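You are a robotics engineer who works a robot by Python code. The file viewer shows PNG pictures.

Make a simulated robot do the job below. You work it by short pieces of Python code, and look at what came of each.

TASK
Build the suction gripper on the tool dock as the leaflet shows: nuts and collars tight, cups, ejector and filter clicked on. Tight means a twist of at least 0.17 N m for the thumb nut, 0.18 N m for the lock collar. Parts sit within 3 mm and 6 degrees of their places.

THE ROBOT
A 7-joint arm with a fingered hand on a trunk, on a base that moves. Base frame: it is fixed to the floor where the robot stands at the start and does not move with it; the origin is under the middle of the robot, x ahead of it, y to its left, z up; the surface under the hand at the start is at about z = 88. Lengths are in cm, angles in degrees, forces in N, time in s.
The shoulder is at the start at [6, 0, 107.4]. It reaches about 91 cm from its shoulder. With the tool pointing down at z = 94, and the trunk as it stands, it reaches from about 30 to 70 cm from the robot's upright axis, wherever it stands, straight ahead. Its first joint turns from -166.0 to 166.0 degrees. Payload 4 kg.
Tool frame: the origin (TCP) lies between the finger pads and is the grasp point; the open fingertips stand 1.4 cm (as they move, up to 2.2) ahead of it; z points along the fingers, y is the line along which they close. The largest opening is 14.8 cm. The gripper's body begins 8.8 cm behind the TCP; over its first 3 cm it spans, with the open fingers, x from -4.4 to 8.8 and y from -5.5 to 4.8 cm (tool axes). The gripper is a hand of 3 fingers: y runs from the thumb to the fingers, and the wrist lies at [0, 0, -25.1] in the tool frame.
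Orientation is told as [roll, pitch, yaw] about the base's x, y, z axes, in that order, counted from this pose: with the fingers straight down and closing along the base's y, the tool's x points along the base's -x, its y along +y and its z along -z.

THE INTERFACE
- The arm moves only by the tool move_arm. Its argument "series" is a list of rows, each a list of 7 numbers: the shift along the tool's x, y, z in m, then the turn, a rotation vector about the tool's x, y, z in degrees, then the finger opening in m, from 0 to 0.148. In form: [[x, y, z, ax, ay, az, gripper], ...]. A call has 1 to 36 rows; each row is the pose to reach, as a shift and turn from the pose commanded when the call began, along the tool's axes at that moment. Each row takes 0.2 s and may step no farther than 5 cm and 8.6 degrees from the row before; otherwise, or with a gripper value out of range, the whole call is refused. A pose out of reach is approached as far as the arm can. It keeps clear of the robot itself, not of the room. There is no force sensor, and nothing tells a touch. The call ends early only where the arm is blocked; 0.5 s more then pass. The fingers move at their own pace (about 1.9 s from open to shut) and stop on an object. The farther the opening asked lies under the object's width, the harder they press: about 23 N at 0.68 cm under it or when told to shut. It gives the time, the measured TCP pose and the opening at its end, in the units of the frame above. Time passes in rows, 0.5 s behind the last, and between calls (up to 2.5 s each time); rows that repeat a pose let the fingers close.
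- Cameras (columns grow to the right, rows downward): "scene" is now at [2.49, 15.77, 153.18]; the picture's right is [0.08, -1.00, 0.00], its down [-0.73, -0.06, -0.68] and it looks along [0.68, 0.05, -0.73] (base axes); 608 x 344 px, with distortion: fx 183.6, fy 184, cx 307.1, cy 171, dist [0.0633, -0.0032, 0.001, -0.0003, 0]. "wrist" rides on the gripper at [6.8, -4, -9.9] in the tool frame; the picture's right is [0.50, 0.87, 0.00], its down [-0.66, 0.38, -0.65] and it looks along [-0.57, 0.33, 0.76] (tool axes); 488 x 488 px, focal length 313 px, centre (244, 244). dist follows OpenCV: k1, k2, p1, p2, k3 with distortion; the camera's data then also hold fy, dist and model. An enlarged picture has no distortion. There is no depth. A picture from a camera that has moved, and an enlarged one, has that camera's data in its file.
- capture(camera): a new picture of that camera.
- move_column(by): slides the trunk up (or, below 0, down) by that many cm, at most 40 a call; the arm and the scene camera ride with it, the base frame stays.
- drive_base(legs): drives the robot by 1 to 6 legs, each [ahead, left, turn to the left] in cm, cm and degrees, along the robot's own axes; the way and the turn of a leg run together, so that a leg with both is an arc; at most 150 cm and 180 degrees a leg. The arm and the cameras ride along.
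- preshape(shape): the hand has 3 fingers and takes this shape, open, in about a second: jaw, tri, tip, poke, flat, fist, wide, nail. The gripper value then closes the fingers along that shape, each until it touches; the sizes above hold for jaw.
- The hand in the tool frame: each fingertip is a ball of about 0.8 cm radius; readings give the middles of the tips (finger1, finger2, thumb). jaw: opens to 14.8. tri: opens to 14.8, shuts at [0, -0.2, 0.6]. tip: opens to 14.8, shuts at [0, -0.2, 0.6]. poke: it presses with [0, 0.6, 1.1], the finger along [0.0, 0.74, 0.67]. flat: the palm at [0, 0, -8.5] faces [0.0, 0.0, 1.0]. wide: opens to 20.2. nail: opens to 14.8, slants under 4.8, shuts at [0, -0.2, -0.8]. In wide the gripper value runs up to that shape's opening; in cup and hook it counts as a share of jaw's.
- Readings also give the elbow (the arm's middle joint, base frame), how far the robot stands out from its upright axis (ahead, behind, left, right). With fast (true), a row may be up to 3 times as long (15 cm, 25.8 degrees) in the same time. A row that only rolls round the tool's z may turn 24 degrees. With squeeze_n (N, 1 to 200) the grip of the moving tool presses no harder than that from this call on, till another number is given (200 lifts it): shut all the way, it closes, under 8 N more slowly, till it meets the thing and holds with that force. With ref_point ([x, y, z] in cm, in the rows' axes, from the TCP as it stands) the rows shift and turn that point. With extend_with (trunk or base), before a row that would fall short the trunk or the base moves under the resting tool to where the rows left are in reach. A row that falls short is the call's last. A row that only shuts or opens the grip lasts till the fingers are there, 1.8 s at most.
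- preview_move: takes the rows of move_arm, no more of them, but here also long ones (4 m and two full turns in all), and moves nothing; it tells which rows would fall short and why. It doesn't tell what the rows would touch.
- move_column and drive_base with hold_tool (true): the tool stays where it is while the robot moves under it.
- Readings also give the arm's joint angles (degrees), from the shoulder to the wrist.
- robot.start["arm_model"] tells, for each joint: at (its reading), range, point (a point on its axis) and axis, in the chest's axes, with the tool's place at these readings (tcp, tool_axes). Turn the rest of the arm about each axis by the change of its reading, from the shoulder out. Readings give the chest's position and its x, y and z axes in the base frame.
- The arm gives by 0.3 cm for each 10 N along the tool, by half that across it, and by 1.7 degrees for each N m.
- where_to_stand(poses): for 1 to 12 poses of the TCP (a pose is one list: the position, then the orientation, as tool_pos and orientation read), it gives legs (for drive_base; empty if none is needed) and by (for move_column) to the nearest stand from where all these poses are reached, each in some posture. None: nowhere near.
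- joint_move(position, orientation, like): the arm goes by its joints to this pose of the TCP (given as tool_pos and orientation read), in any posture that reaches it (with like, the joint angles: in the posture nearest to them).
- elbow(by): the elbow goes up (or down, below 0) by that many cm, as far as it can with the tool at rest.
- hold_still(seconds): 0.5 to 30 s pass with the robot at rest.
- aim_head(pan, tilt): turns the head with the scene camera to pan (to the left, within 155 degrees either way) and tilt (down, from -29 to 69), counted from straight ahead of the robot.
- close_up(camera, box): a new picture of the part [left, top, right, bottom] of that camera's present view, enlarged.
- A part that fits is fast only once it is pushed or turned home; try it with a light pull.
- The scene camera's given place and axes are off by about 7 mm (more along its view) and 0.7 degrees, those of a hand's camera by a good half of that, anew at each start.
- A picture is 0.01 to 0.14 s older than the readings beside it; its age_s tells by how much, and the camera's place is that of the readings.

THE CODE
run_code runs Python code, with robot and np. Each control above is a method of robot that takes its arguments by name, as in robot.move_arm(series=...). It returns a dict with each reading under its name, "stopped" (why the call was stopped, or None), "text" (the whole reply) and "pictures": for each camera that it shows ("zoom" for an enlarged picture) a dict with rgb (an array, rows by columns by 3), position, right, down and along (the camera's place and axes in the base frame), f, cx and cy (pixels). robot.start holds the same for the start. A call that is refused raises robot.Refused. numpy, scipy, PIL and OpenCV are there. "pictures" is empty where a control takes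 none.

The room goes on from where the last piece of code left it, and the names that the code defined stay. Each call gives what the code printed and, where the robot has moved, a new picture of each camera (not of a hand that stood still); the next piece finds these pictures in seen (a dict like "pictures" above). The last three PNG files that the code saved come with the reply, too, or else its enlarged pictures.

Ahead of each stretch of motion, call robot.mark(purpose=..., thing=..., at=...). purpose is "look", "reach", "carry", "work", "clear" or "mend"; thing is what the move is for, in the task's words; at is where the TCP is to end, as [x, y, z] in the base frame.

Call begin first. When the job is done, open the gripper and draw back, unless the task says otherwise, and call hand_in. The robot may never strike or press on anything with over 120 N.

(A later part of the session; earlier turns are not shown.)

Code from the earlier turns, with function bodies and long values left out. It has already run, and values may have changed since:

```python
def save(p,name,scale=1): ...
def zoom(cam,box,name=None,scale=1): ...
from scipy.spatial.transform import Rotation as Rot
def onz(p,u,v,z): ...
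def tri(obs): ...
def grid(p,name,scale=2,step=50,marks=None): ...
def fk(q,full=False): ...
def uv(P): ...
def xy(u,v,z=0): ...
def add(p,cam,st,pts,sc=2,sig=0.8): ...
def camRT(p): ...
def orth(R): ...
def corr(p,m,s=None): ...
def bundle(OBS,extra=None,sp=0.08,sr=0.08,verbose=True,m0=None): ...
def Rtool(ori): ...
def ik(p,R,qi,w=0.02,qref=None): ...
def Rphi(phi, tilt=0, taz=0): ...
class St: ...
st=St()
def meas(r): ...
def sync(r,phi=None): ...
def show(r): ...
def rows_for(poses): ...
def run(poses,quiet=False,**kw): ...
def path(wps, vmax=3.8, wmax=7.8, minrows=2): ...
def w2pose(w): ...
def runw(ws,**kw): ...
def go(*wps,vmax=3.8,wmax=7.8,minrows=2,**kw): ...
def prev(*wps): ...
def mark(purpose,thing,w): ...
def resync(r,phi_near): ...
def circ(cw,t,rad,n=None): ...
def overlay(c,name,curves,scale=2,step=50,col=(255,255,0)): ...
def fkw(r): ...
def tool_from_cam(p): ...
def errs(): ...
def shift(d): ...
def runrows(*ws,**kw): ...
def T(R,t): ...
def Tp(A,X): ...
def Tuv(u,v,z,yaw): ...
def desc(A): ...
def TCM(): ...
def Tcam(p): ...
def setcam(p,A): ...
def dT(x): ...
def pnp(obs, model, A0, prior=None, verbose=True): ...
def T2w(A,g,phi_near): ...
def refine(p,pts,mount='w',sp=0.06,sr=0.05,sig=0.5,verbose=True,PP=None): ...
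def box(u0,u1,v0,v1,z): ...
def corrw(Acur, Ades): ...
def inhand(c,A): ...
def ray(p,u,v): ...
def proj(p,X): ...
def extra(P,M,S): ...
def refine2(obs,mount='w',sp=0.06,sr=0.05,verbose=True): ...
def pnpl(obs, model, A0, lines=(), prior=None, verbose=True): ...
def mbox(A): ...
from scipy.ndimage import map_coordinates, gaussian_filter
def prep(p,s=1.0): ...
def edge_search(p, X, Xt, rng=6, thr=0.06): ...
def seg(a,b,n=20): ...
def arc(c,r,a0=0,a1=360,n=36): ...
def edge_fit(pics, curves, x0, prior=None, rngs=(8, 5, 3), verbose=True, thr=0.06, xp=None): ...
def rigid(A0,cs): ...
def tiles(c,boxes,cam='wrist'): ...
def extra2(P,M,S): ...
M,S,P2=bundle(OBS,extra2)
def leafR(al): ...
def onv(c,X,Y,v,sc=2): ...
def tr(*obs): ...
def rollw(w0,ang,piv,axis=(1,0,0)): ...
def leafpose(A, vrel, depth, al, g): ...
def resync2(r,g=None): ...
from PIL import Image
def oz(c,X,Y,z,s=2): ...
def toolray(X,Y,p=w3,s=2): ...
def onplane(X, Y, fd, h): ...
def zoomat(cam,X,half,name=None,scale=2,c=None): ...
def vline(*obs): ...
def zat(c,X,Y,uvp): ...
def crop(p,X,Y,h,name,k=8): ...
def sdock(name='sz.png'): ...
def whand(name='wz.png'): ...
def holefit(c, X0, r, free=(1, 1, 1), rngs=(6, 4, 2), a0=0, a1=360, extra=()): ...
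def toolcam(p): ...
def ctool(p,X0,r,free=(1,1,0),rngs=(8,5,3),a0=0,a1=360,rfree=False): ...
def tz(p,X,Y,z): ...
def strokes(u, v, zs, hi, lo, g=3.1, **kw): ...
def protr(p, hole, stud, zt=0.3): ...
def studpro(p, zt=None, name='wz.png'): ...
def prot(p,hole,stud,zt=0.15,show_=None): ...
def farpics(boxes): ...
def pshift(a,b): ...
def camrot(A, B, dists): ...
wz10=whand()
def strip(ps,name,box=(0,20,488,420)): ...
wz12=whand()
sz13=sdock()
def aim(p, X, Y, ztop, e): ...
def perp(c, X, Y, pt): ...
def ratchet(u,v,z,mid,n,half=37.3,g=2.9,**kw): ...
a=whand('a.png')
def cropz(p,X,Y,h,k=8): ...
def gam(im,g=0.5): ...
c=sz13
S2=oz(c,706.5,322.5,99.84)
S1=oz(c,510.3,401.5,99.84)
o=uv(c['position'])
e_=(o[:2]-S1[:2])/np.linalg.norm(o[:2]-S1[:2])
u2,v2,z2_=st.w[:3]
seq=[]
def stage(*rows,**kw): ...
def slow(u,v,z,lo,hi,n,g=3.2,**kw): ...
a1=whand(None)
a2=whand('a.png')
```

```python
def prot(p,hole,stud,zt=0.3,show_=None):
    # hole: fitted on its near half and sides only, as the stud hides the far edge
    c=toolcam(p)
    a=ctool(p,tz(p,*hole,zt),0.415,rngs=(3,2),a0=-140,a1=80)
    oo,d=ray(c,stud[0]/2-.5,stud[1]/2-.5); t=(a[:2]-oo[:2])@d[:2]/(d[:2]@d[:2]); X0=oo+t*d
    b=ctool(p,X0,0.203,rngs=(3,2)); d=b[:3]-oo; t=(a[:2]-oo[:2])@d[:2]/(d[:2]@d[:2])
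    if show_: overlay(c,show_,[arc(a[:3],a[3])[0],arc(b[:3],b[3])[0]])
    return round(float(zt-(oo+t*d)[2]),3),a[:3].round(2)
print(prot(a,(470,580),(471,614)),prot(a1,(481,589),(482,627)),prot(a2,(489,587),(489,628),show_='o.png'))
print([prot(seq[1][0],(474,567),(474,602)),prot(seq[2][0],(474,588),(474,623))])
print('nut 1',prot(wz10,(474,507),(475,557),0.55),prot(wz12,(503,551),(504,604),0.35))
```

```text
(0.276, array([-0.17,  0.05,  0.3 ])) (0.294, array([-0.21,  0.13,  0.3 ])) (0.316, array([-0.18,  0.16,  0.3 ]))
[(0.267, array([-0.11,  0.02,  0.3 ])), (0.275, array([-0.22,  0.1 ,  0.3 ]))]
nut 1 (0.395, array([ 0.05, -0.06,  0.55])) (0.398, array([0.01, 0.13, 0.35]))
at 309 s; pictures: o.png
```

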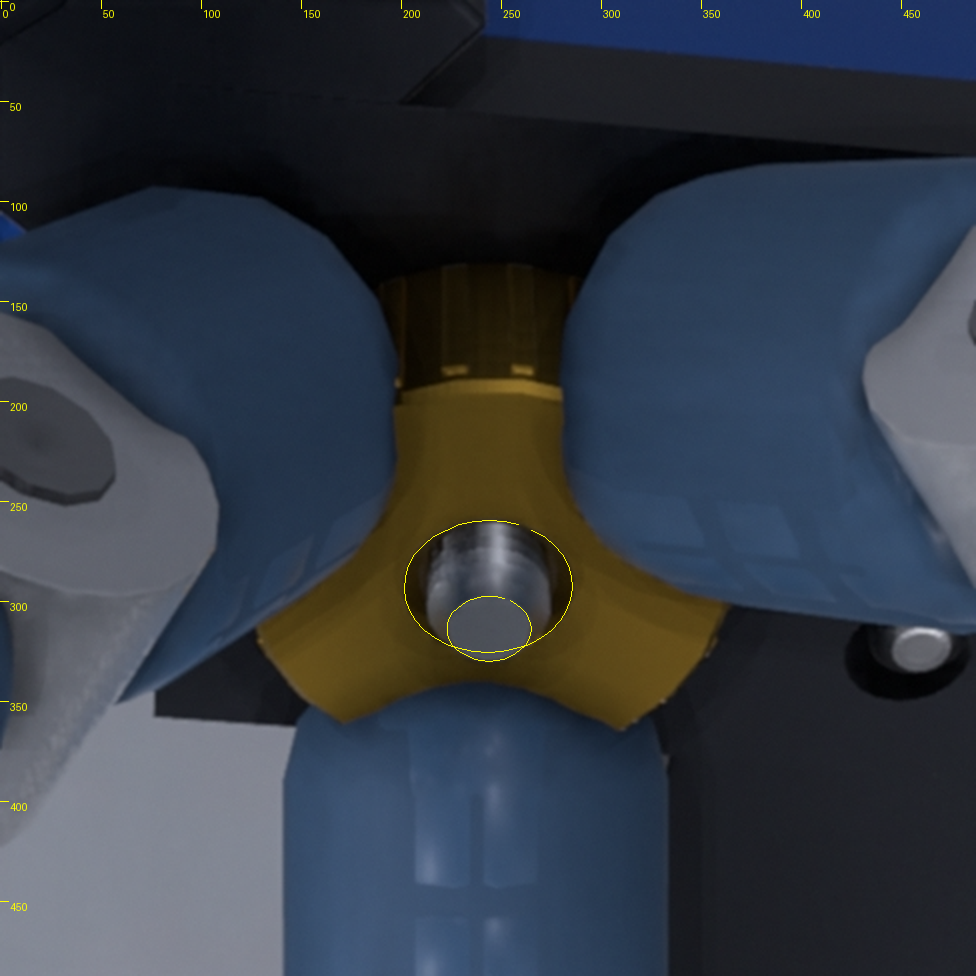

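```python
def auto(p):
    # finds the stud's top and the hole by itself; gives the stud's height over the nut and the knurls' phase
    im=p['rgb'].astype(float); g=gaussian_filter(im,(2,2,0)); sub=g[230:340,205:285]
    grey=(np.abs(sub[...,2]-sub[...,0])<0.3*sub.mean(2))&(sub[...,2]>=sub[...,0]*0.95)
    gm=np.hypot(*np.gradient(sub.mean(2)))
    sc=gaussian_filter((grey&(gm<0.8)&(sub.mean(2)>55)).astype(float),7); iy,ix=np.unravel_index(sc.argmax(),sc.shape)
    X,Y=2*(ix+205)+1,2*(iy+230)+1
    return X,Y
seq=[]
for k in range(2):
    stage((u2,v2,z2_,-22.7,3.2))
    stage((u2,v2,z2_,-2,3.2),(u2,v2,z2_,19,3.2),(u2,v2,z2_,39.3,3.2))
    stage((u2,v2,z2_,39.3,0))
    stage((u2,v2,z2_,19,0),(u2,v2,z2_,-2,0),(u2,v2,z2_,-22.7,0))
for p,r,w in seq:
    X,Y=auto(p); print(w[3:5],X,Y,prot(p,(X,Y-43),(X,Y)))
strip([s[0] for s in seq[:4]],'seq1.png'); strip([s[0] for s in seq[4:]],'seq2.png')
```

```text
phi -22.7 err [ 0.13  0.01 -0.14] yaw 0.05 open 3.09 tips [[2.02, 1.11, 0.58], [-1.98, 1.22, 0.58], [0.01, -2.39, 0.66]] q [-17.6, 22.3, 10.0, 96.1, -4.1, 61.8, -38.7]
phi 39.3 err [ 0.06  0.14 -0.22] yaw -0.05 open 3.19 tips [[1.99, 1.21, 0.63], [-2.11, 1.26, 0.52], [0.01, -2.39, 0.66]] q [-10.4, 23.3, 19.3, 96.0, -8.2, 62.3, -97.1]
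phi 39.3 err [ 0.01  0.17 -0.27] yaw -0.05 open 1.81 tips [[1.05, 0.62, 0.52], [-1.17, 0.77, 0.48], [0.02, -1.48, 0.46]] q [-10.4, 23.4, 19.3, 96.0, -8.2, 62.4, -97.2]
phi -22.7 err [ 0.1   0.35 -0.19] yaw 0.05 open 1.8 tips [[1.12, 0.39, 0.44], [-1.08, 1.0, 0.51], [0.02, -1.48, 0.46]] q [-19.2, 22.7, 8.2, 95.8, -3.4, 62.0, -39.0]
phi -22.7 err [ 0.07  0.04 -0.11] yaw -0.15 open 3.23 tips [[2.08, 1.13, 0.55], [-2.0, 1.2, 0.62], [0.02, -2.32, 0.43]] q [-19.2, 22.6, 8.1, 95.9, -3.5, 62.0, -38.9]
phi 39.3 err [-0.02  0.17 -0.16] yaw 0.25 open 3.23 tips [[2.11, 1.26, 0.58], [-2.09, 1.15, 0.65], [0.02, -2.32, 0.43]] q [-9.9, 23.2, 20.2, 96.2, -8.9, 62.2, -96.7]
phi 39.3 err [ 0.02 -0.05 -0.01] yaw -0.15 open 1.1 tips [[1.34, 0.7, 0.7], [-1.4, 0.78, 0.66], [-0.03, -1.41, 0.56]] q [-9.9, 23.2, 20.1, 96.0, -8.9, 62.4, -96.5]
phi -22.7 err [-0.03 -0.02 -0.03] yaw -0.05 open 1.11 tips [[1.44, 0.49, 0.63], [-1.31, 0.56, 0.57], [0.0, -1.17, 0.51]] q [-18.5, 22.4, 9.0, 96.0, -3.8, 62.0, -38.6]
[-22.7   3.2] 485 617 (0.315, array([-0.13,  0.1 ,  0.3 ]))
[39.3  3.2] 457 625 (0.313, array([-0.24,  0.01,  0.3 ]))
[39.3  0. ] 445 633 (0.31, array([-0.32, -0.01,  0.3 ]))
[-22.7   0. ] 431 637 (0.334, array([-0.35, -0.04,  0.3 ]))
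[-22.7   3.2] 473 625 (0.333, array([-0.2 ,  0.08,  0.3 ]))
[39.3  3.2] 475 613 (0.324, array([-0.13,  0.05,  0.3 ]))
[39.3  0. ] 481 611 (0.314, array([-0.11,  0.07,  0.3 ]))
[-22.7   0. ] 503 609 (0.333, array([-0.04,  0.15,  0.3 ]))
at 322 s; pictures: scene, wrist, seq1.png, seq2.png
```

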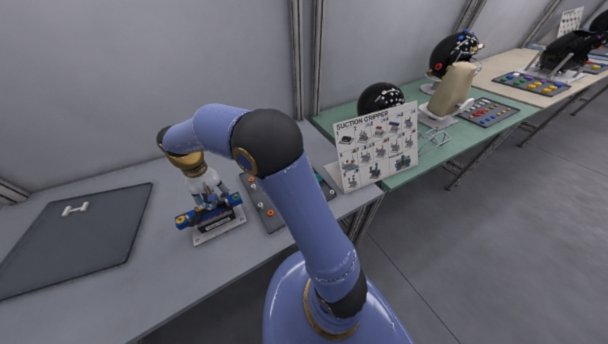

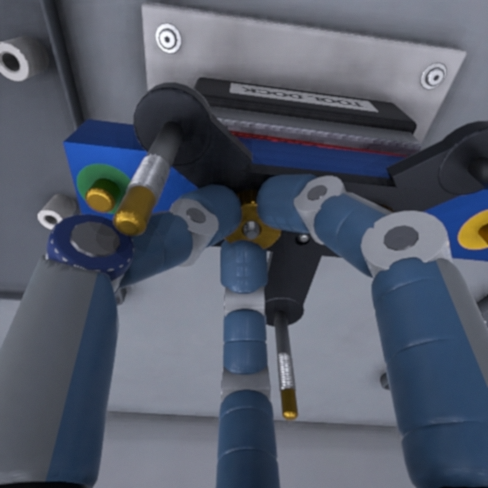

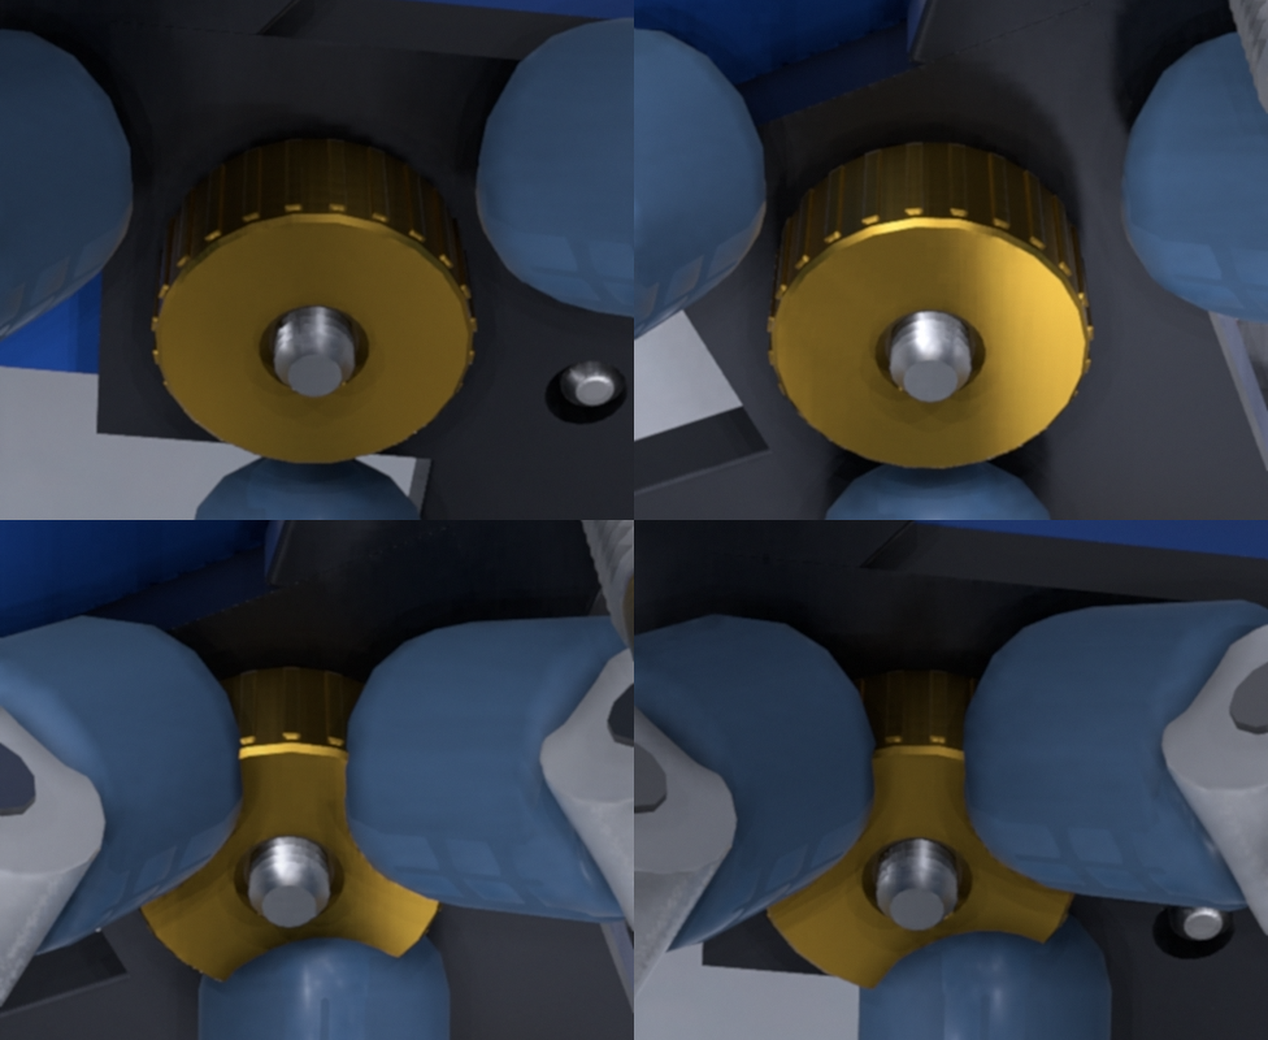

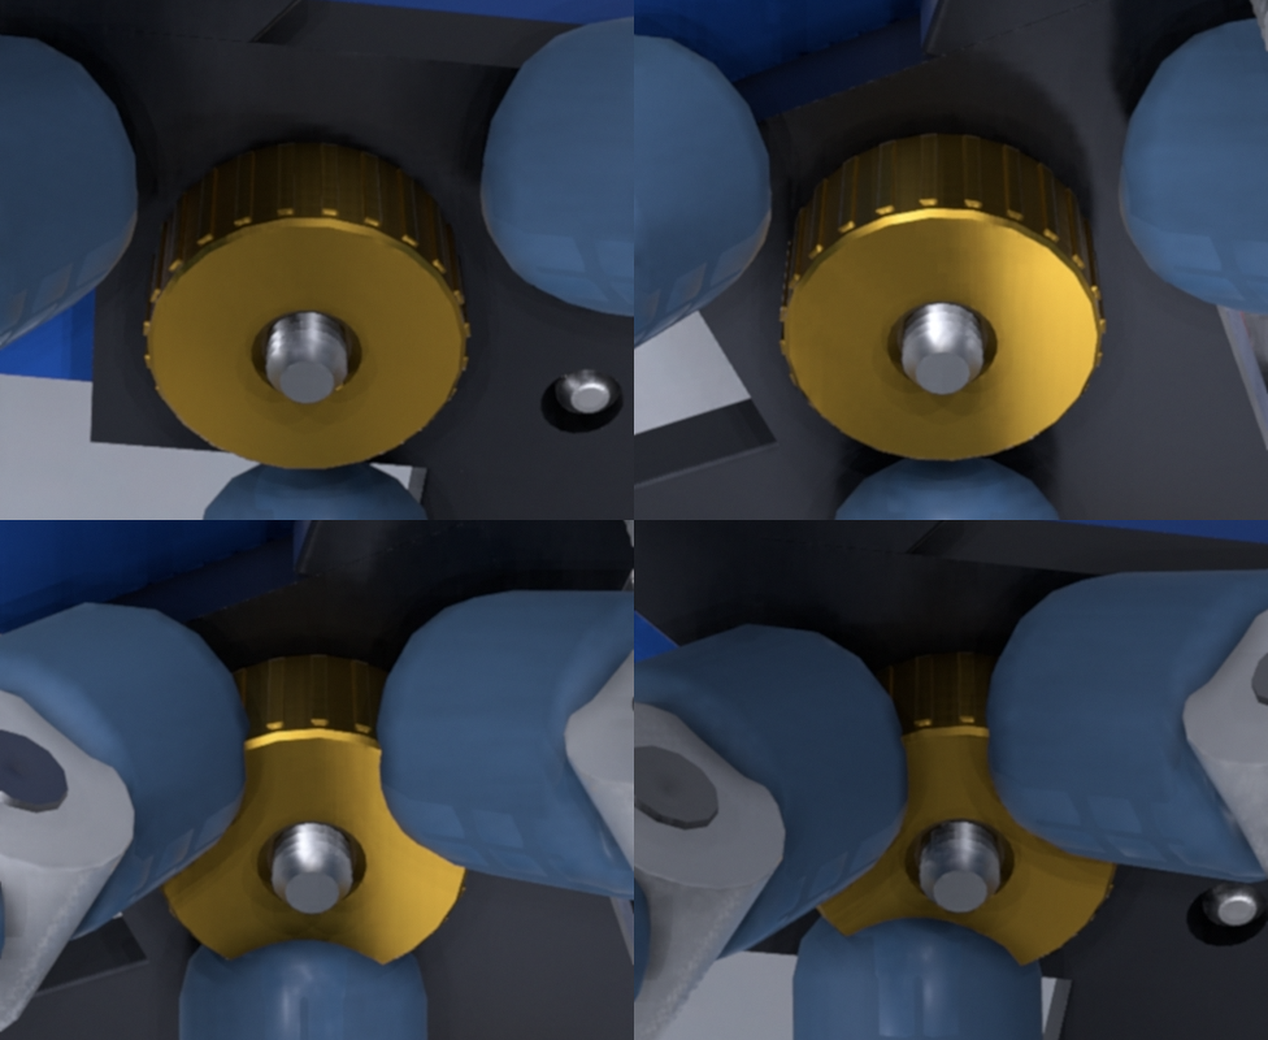

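```python
def slow(u,v,z,lo,hi,n,g=3.1,gc=0,**kw):
    k=int(np.ceil((hi-lo)/23.85)); ph=np.linspace(lo,hi,k+1); rows=[]
    cyc=[(u,v,z,lo,g)]+[(u,v,z,p,g) for p in ph[1:]]+[(u,v,z,hi,gc)]+[(u,v,z,p,gc) for p in ph[::-1][1:]]
    m=36//len(cyc); r=None
    while n>0:
        j=min(n,m); n-=j; r=runw(cyc*j,quiet=n>0,**kw)
        if r['stopped']: break
    return r
r=slow(u2,v2,z2_,-22.7,48.7,2,gc=1.7)
a=whand('a.png'); X,Y=auto(a); print(prot(a,(X,Y-47),(X,Y)))
```

```text
t 328.8 tcp [50.52 37.1  99.71] cmd [ 50.39  36.93 100.03] err [ 0.13  0.17 -0.32] [ 0.3   0.28 -0.05] open 2.24 tips [[1.54, 0.79, 0.5], [-1.33, 0.86, 0.47], [0.03, -1.61, 0.45]] 
  q [-19.0, 22.5, 8.3, 95.9, -3.3, 61.9, -39.2] elbow [ 24.  23. 137.] chest [  2.6   17.23 107.33] stopped None
(0.377, array([-0.18,  0.04,  0.3 ]))
at 330 s; pictures: scene, wrist, a.png
```

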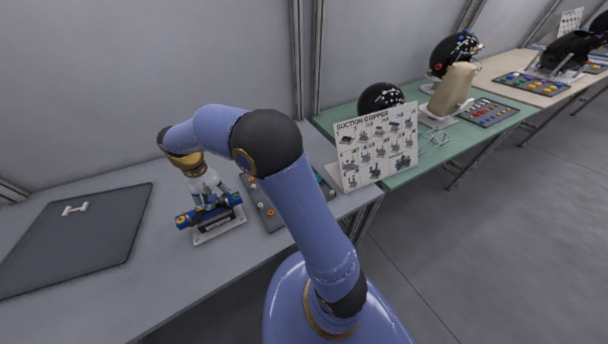

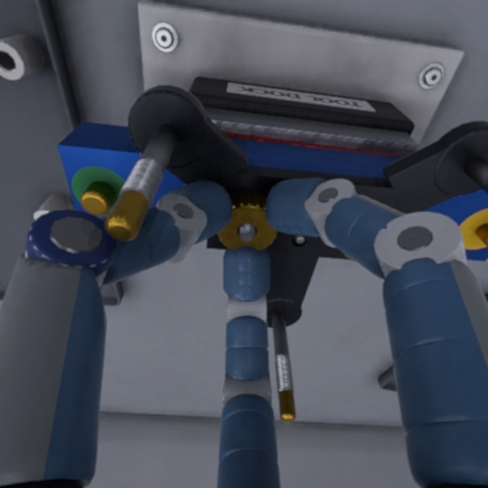

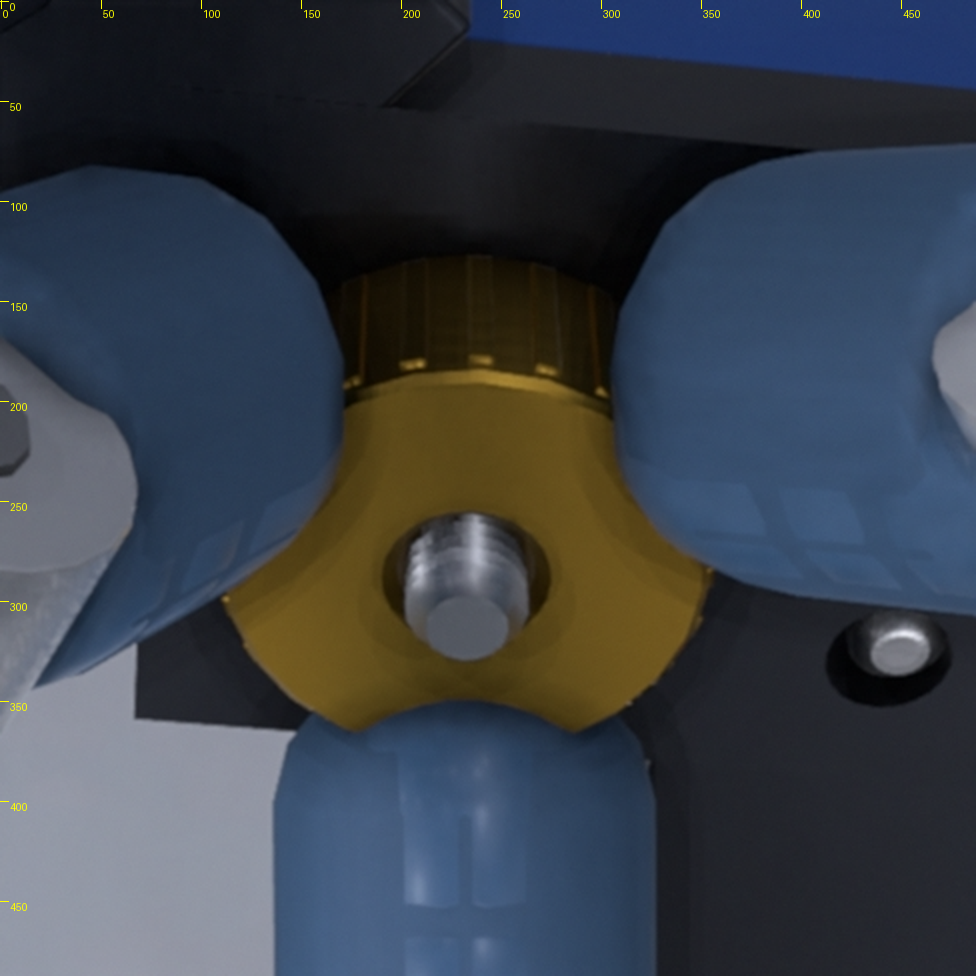

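```python
u2+=0.08; seq=[]
r=runrows((u2-0.08,v2,z2_,-22.7,3.1),(u2,v2,z2_,-22,3.1),(u2,v2,z2_,1.5,3.1),(u2,v2,z2_,25,3.1),(u2,v2,z2_,48.7,3.1),quiet=True)
stage((u2,v2,z2_,48.7,1.7))
stage((u2,v2,z2_,31,1.7),(u2,v2,z2_,13,1.7))
stage((u2,v2,z2_,-5,1.7),(u2,v2,z2_,-22.7,1.7))
for p,r,w in seq:
    X,Y=auto(p); print(w[3:5],X,Y,prot(p,(X,Y-50),(X,Y)))
strip([s[0] for s in seq],'seq1.png')
```

```text
phi 48.7 err [ 0.16  0.24 -0.1 ] yaw -0.05 open 2.21 tips [[1.47, 0.91, 0.49], [-1.44, 0.93, 0.52], [-0.02, -1.68, 0.49]] q [-8.3, 23.8, 22.1, 95.7, -9.6, 62.5, -105.5]
phi 13.0 err [ 0.11  0.16 -0.09] yaw -0.15 open 2.22 tips [[1.48, 0.81, 0.39], [-1.39, 0.84, 0.57], [-0.02, -1.68, 0.49]] q [-13.4, 23.0, 15.5, 95.9, -6.6, 61.9, -72.1]
phi -22.7 err [ 0.16  0.12 -0.06] yaw 0.15 open 2.13 tips [[1.76, 0.65, 0.56], [-1.22, 1.09, 0.49], [0.0, -1.73, 0.57]] q [-18.4, 22.6, 9.1, 95.8, -4.0, 61.8, -38.7]
[48.7  1.7] 481 597 (0.368, array([-0. ,  0. ,  0.3]))
[13.   1.7] 477 605 (0.382, array([-0.03,  0.  ,  0.3 ]))
[-22.7   1.7] 485 585 (0.386, array([ 0.09, -0.02,  0.3 ]))
at 339 s; pictures: scene, wrist, seq1.png
```

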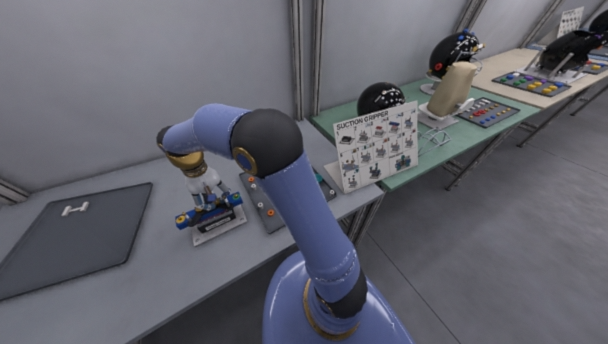

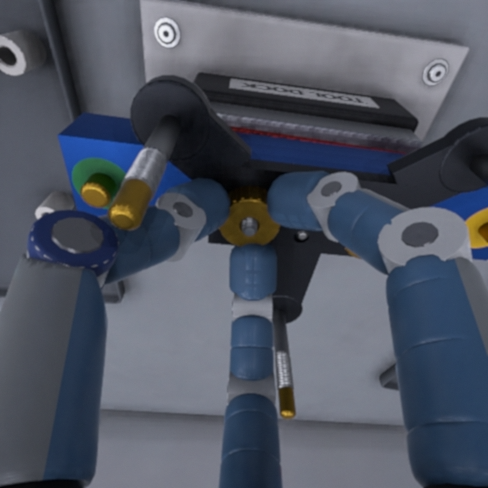

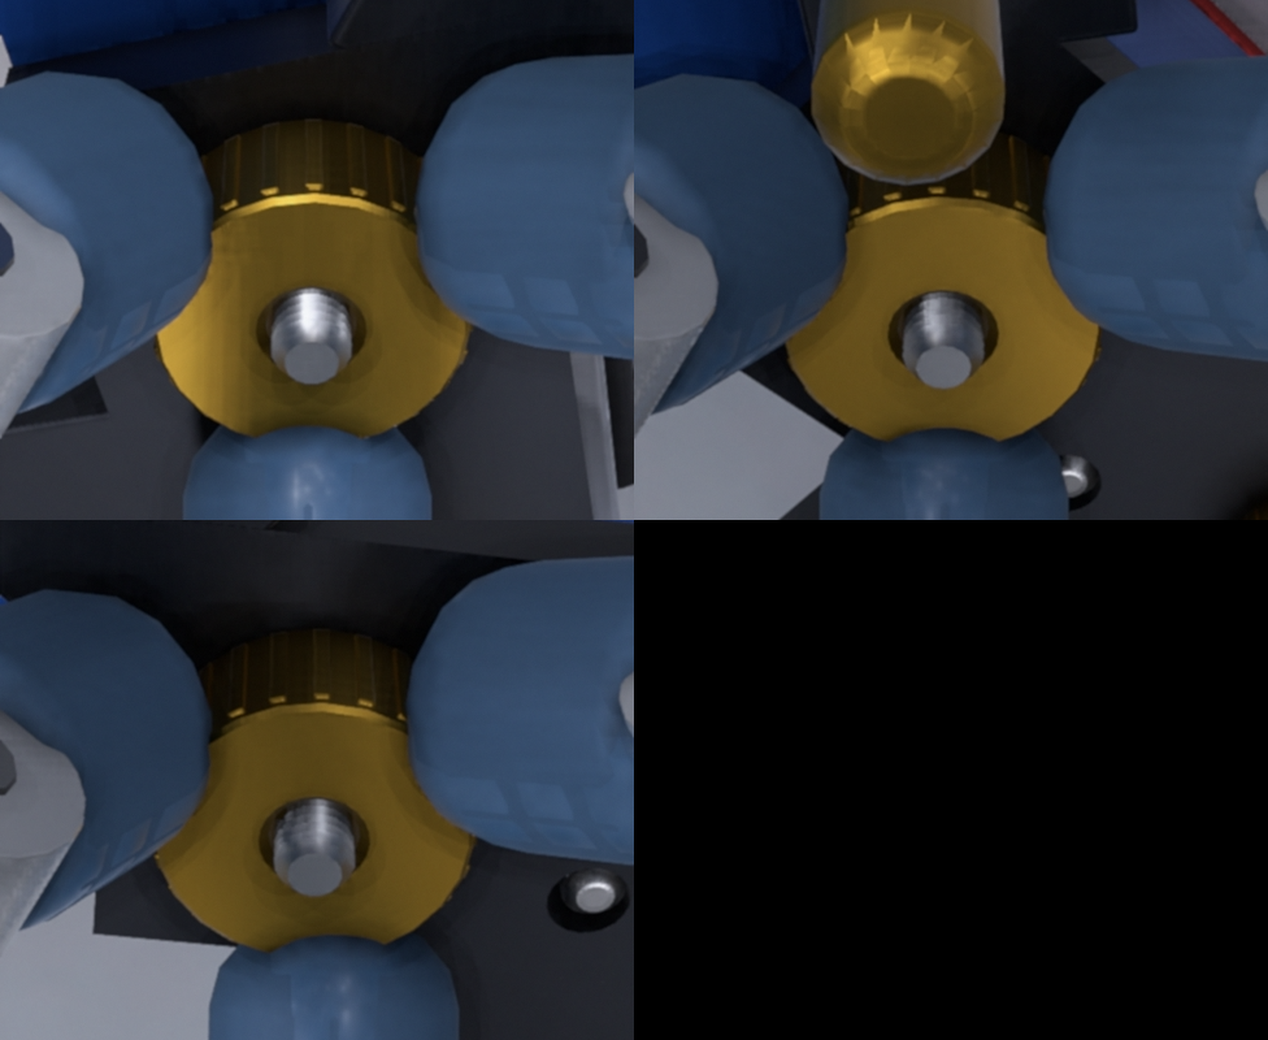

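```python
seq=[]
r=runrows((u2,v2,z2_,-22.7,3.1),(u2,v2,z2_,-3,3.1),(u2,v2,z2_,17,3.1),(u2,v2,z2_,30,3.1),(u2,v2,z2_-0.05,34,3.1),quiet=True)
z2_-=0.05
stage((u2,v2,z2_,34,0),squeeze_n=23)
for p in (24,14):
    stage((u2,v2,z2_,p+5,0),(u2,v2,z2_,p,0))
strip([s[0] for s in seq],'seq1.png')
```

```text
phi 34.0 err [ 0.16  0.15 -0.05] yaw -0.15 open 1.86 tips [[1.52, 0.93, 0.53], [-1.35, 0.7, 0.48], [-0.05, -1.54, 0.53]] q [-9.9, 23.6, 20.1, 95.7, -8.8, 62.3, -91.3]
phi 24.0 err [ 0.17  0.13 -0.07] yaw 0.25 open 1.82 tips [[1.62, 0.71, 0.56], [-1.14, 0.77, 0.55], [-0.05, -1.54, 0.53]] q [-11.3, 23.3, 18.3, 95.8, -8.1, 62.2, -82.3]
phi 14.0 err [-0.01  0.04 -0.22] yaw 0.25 open 1.81 tips [[1.62, 0.71, 0.56], [-1.09, 0.89, 0.48], [-0.01, -1.37, 0.52]] q [-12.8, 23.3, 16.4, 95.7, -7.4, 62.3, -72.9]
at 343 s; pictures: scene, wrist, seq1.png
```

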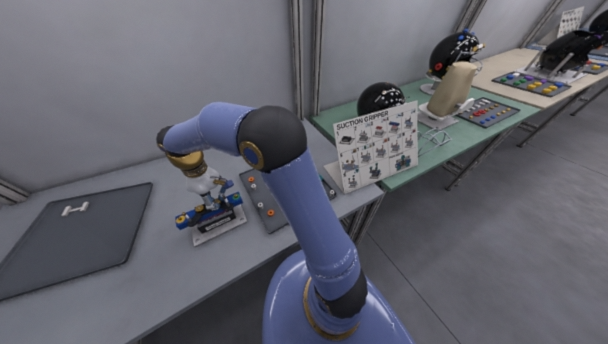

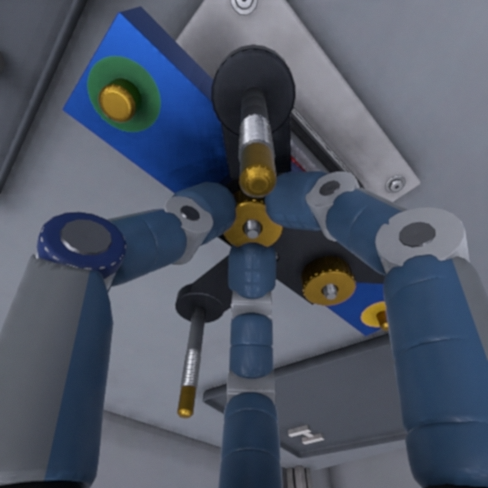

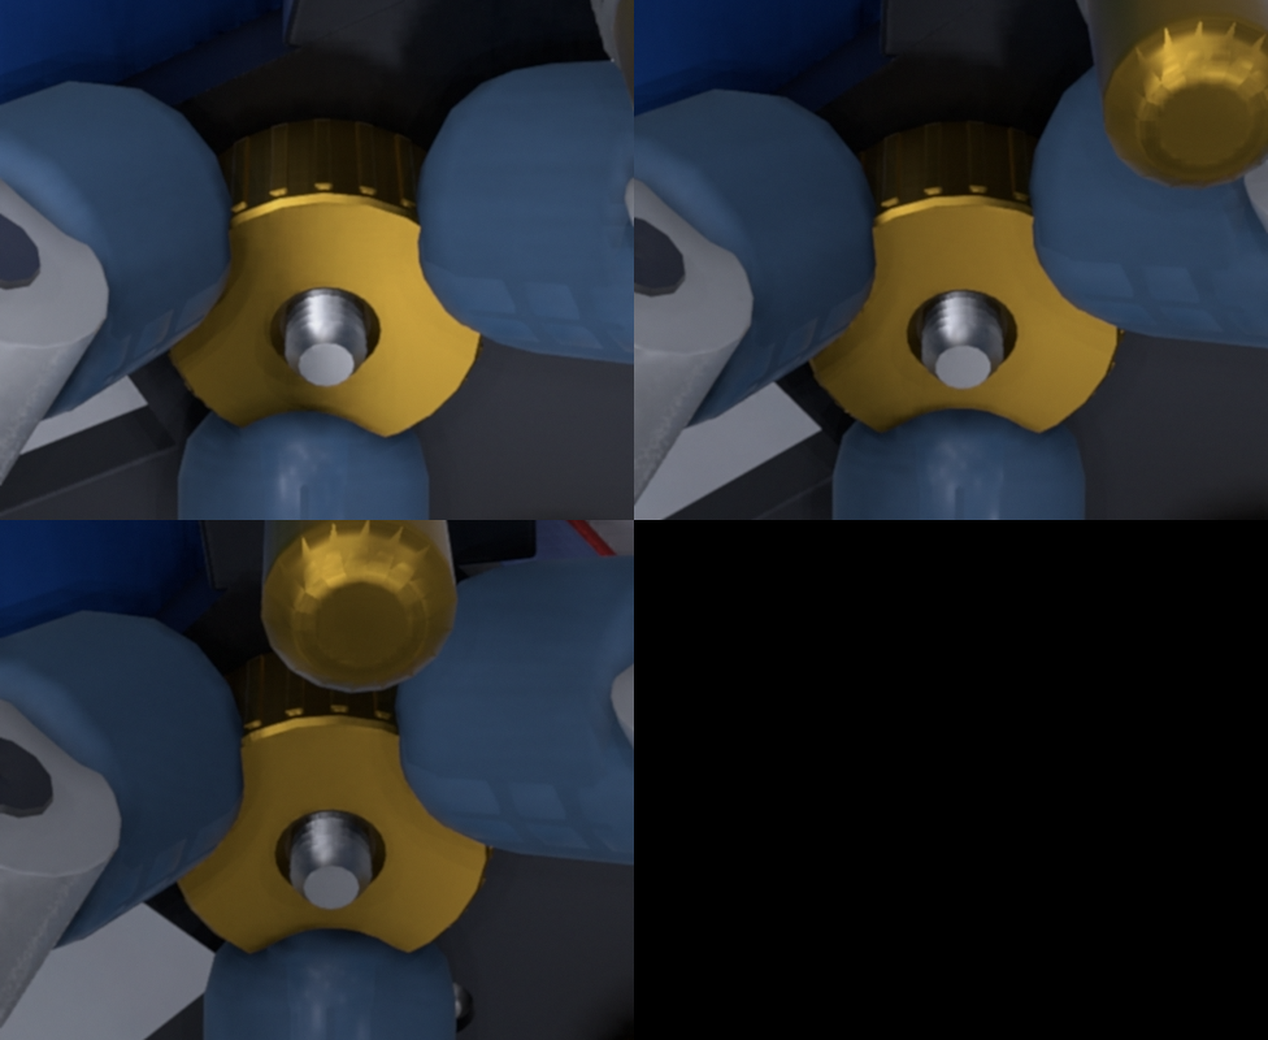

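```python
for p in (4,-6):
    stage((u2,v2,z2_,p+5,0),(u2,v2,z2_,p,0))
strip([s[0] for s in seq[-3:]],'seq1.png')
wf=zoom('wrist',[0,0,488,488]); grid(wf,'wf.png',2)
```

```text
phi 4.0 err [-0.03  0.01 -0.21] yaw 0.45 open 1.81 tips [[1.62, 0.71, 0.56], [-1.21, 0.82, 0.51], [-0.01, -1.37, 0.52]] q [-14.1, 23.0, 14.7, 95.8, -6.5, 62.0, -63.8]
phi -6.0 err [ 0.16  0.   -0.24] yaw 0.45 open 1.81 tips [[1.62, 0.71, 0.56], [-1.21, 0.82, 0.51], [-0.01, -1.37, 0.52]] q [-15.4, 22.8, 12.9, 96.0, -5.6, 61.8, -54.6]
at 345 s; pictures: scene, wrist, seq1.png, wf.png
```

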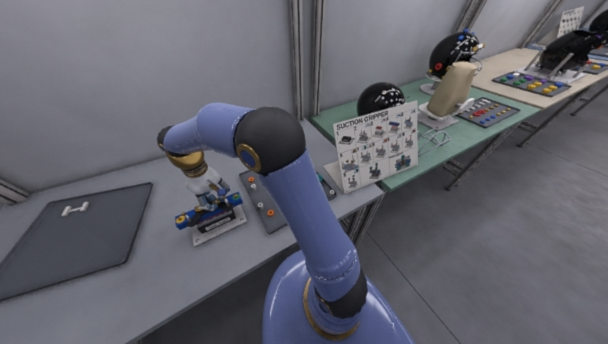

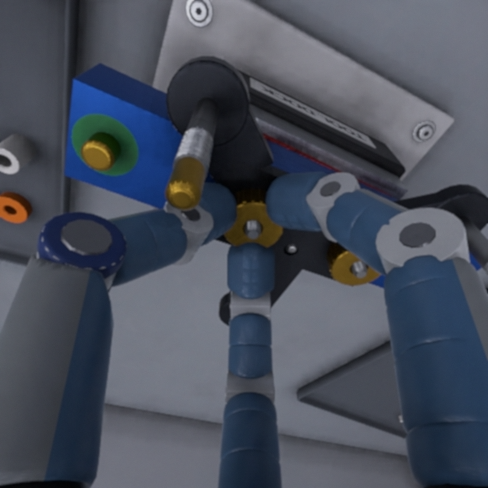

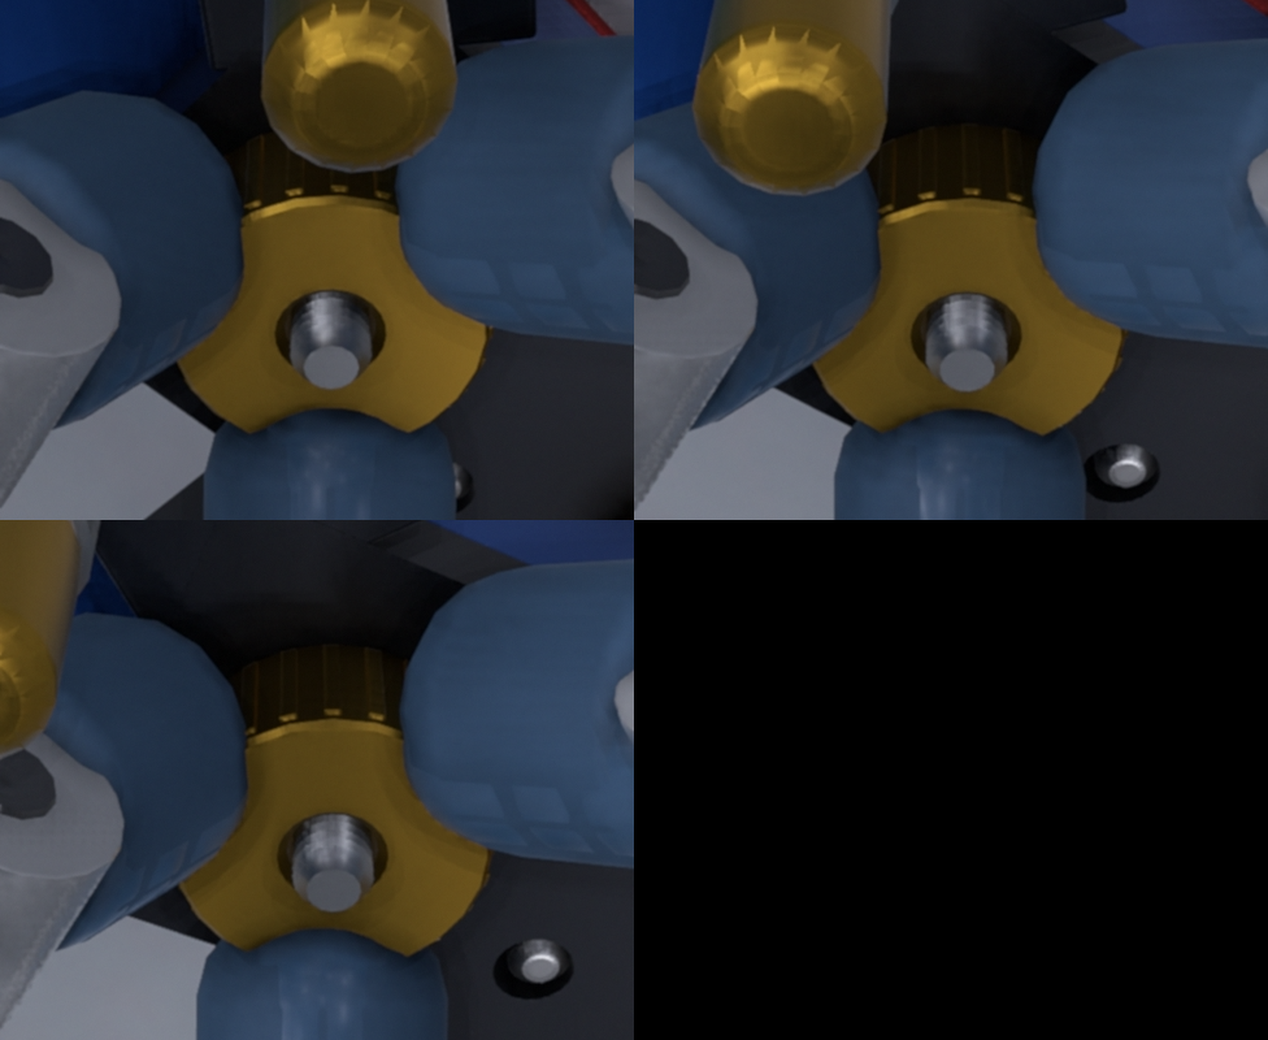

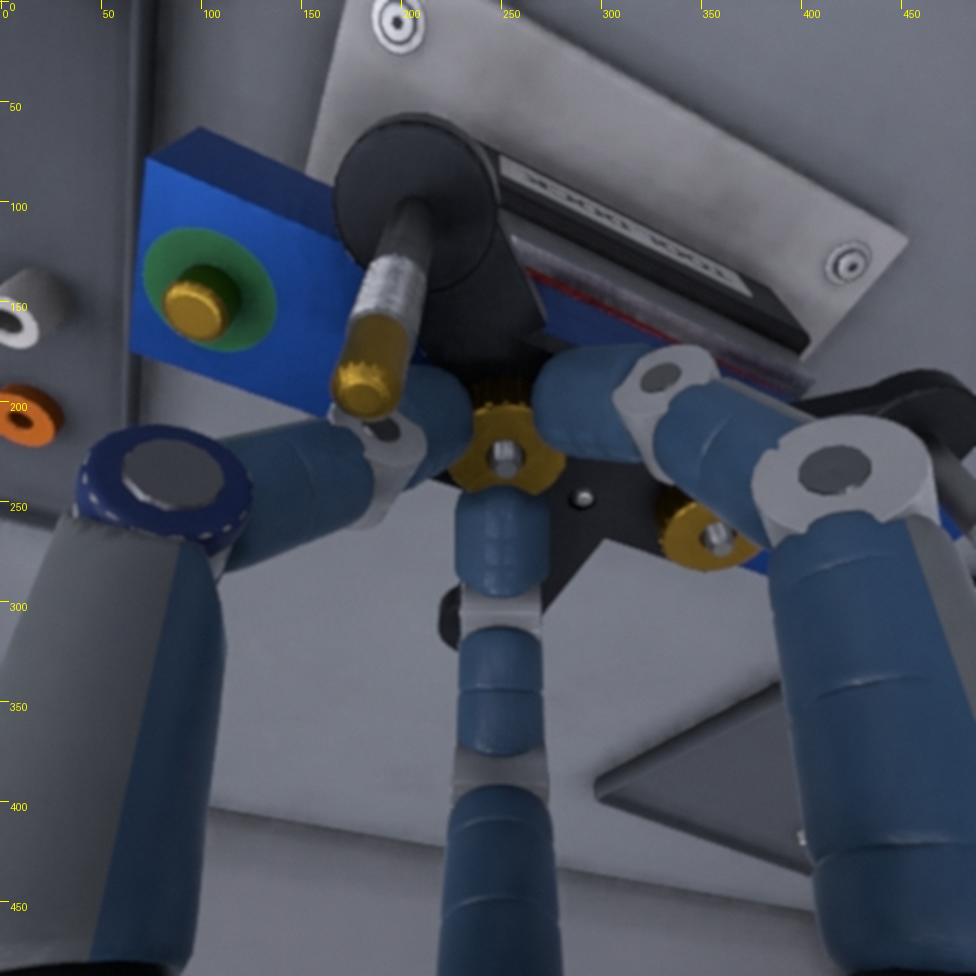

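```python
def boxes_for(pts,c):
    bs=[];ds=[]
    for (x,y,z) in pts:
        X=onz(c,x,y,z); x0=float(np.clip(x-41,0,406)); y0=float(np.clip(y-41,0,406)); bs.append([x0,y0,x0+82,y0+82]); ds.append(np.linalg.norm(X-c['position']))
    return bs,ds
def springback(pts,g=3.1):
    c=corr(robot.capture(camera='wrist')['pictures']['wrist'],M['w']); bs,ds=boxes_for(pts,c)
    A=farpics(bs); r0=st.r; w=list(st.w[:4])+[g]
    r=runrows(w); B=farpics(bs); x=camrot(A,B,ds)
    print('dq',(np.array(r['joint angles'])-r0['joint angles']).round(1),'dyaw',round(r['orientation'][2]-r0['orientation'][2],2))
    # the part of the turn that comes from the arm swinging about the shoulder
    d=uv(st.R@x[:3]); rel=st.w[:2]-np.array([8.6,17.2]); sw=np.degrees((rel[0]*d[1]-rel[1]*d[0])/(rel@rel))
    print('shift (u,v,z)',d.round(3),'clockwise spring-back %.2f deg, from the swing %.2f'%(x[5],-sw),'-> twist about %.2f N m'%((x[5]+sw*0.7)/1.7))
    Image.fromarray(np.hstack([a['rgb'] for a in A])).resize((244*len(A),244)).save('far.png')
mark('clear','thumb nut',st.w)
springback([(335,400,89.2),(200,12,89.3),(424,125,89.3),(20,175,89.5),(100,120,97.7)])
a=whand('a.png'); X,Y=auto(a); print(prot(a,(X,Y-52),(X,Y)))
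```

```text
t 346.1 tcp [50.7  37.15 99.98] cmd [50.47 36.93 99.98] err [0.23 0.22 0.  ] [ 0.19 -0.06 -0.05] open 3.39 tips [[2.02, 1.26, 0.6], [-1.9, 1.22, 0.51], [0.01, -2.43, 0.49]] 
  q [-15.4, 22.8, 12.9, 95.9, -5.4, 61.8, -54.2] elbow [ 24.  22. 137.] chest [  2.77  17.18 107.42] stopped None
   shift [  6.57 -11.57] 0.999
   shift [-26.33 -10.01] 0.99
   shift [-12.41 -19.6 ] 0.993
   shift [-10.89   2.58] 0.916
   shift [-27.45  -3.49] 0.965
   hand moved (tool axes) [ 0.013  0.146 -0.034 -0.273 -0.04   0.485] +- [0.003 0.002 0.003 0.01  0.011 0.007]
dq [ 0.   0.   0.  -0.1  0.2  0.   0.4] dyaw -0.5
shift (u,v,z) [0.002 0.147 0.034] clockwise spring-back 0.48 deg, from the swing -0.16 -> twist about 0.35 N m
(0.374, array([ 0.04, -0.01,  0.3 ]))
at 346 s; pictures: scene, wrist, far.png, a.png
```

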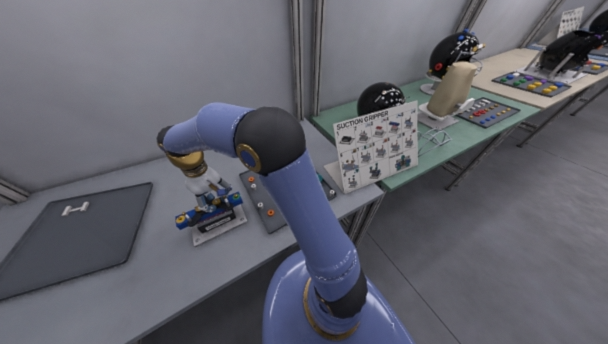

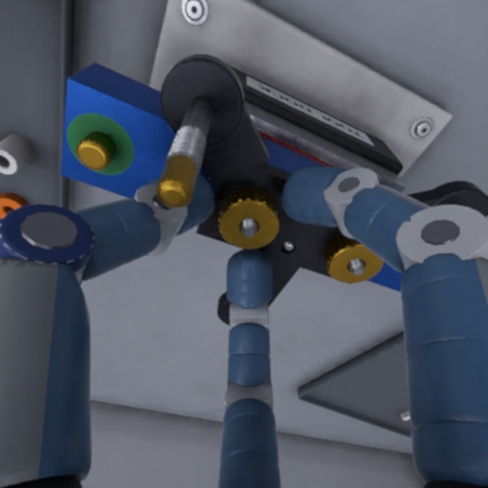

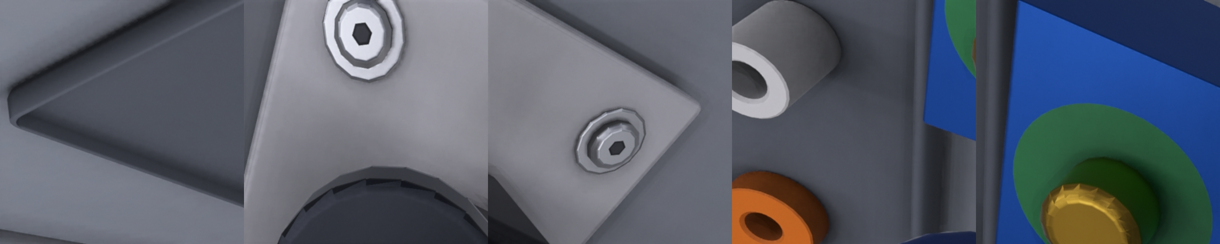

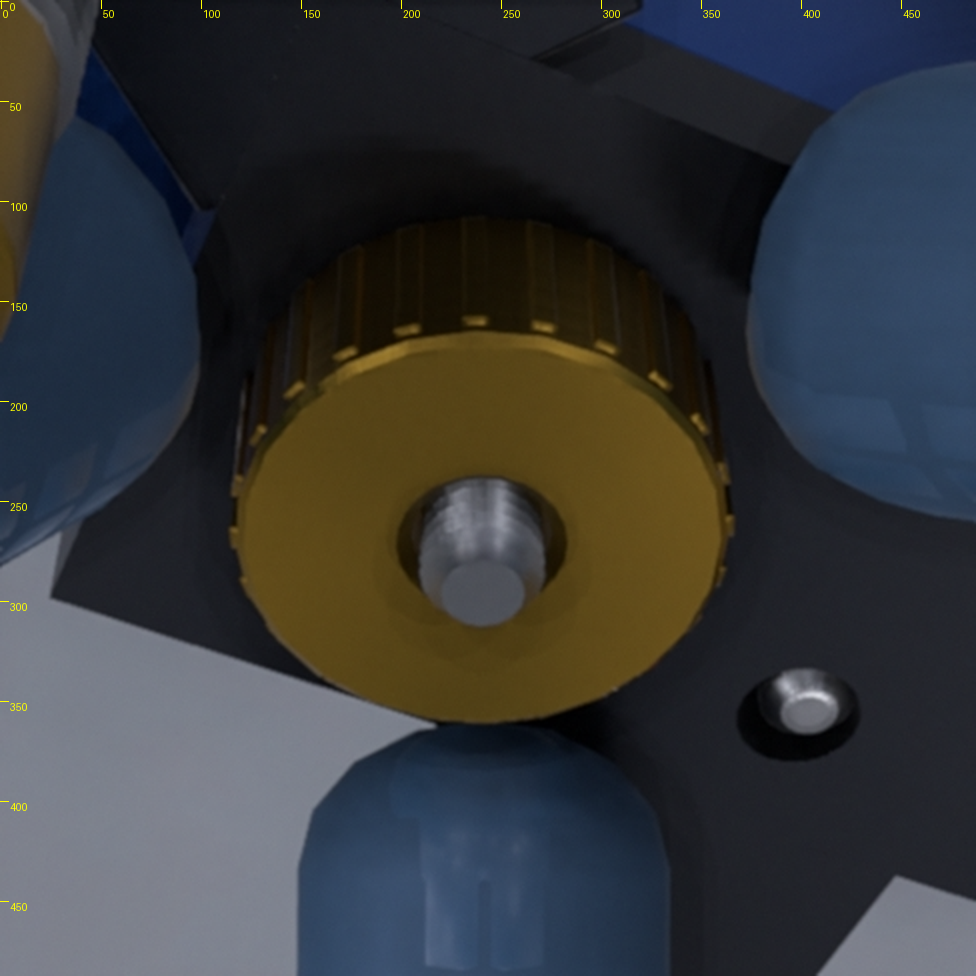

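```python
w=(61.35,7.5,94.3,68,3.3)
mark('reach','ejector',(61.4,7.6,91.3))
r=go((u2,v2,103,-5,3.2),(u2+.4,v2-1.2,106.3,0,3.3),(55,24,106,32,3.3),(60.6,9.5,98.5,62,3.3),w,vmax=3.8)
wf=zoom('wrist',[0,0,488,488]); grid(wf,'wf.png',2)
wz=zoomat('wrist',xy(61.5,7.64,90.8),60,'wz.png',c=wf)
sz14=sdock(); e=errs()
```

```text
t 349.2 tcp [61.47  7.69 94.14] cmd [61.35  7.5  94.3 ] err [ 0.12  0.19 -0.16] [0.   0.   0.05] open 3.31 tips [[2.02, 1.26, 0.6], [-2.04, 1.22, 0.63], [0.02, -2.39, 0.66]] 
  q [19.4, 38.6, 14.3, 80.9, -10.1, 61.7, -161.5] elbow [ 31.  10. 132.] chest [  2.78  17.17 107.41] stopped None
   tool [ 0.12  0.19 -0.16  0.    0.    0.05]
   cam [ 0.17 -0.06 -0.03  0.01  0.14  0.08]
   fk [ 0.25  0.16  0.01 -0.03 -0.04  0.12]
at 349 s; pictures: scene, wrist, wf.png, wz.png, sz.png
```

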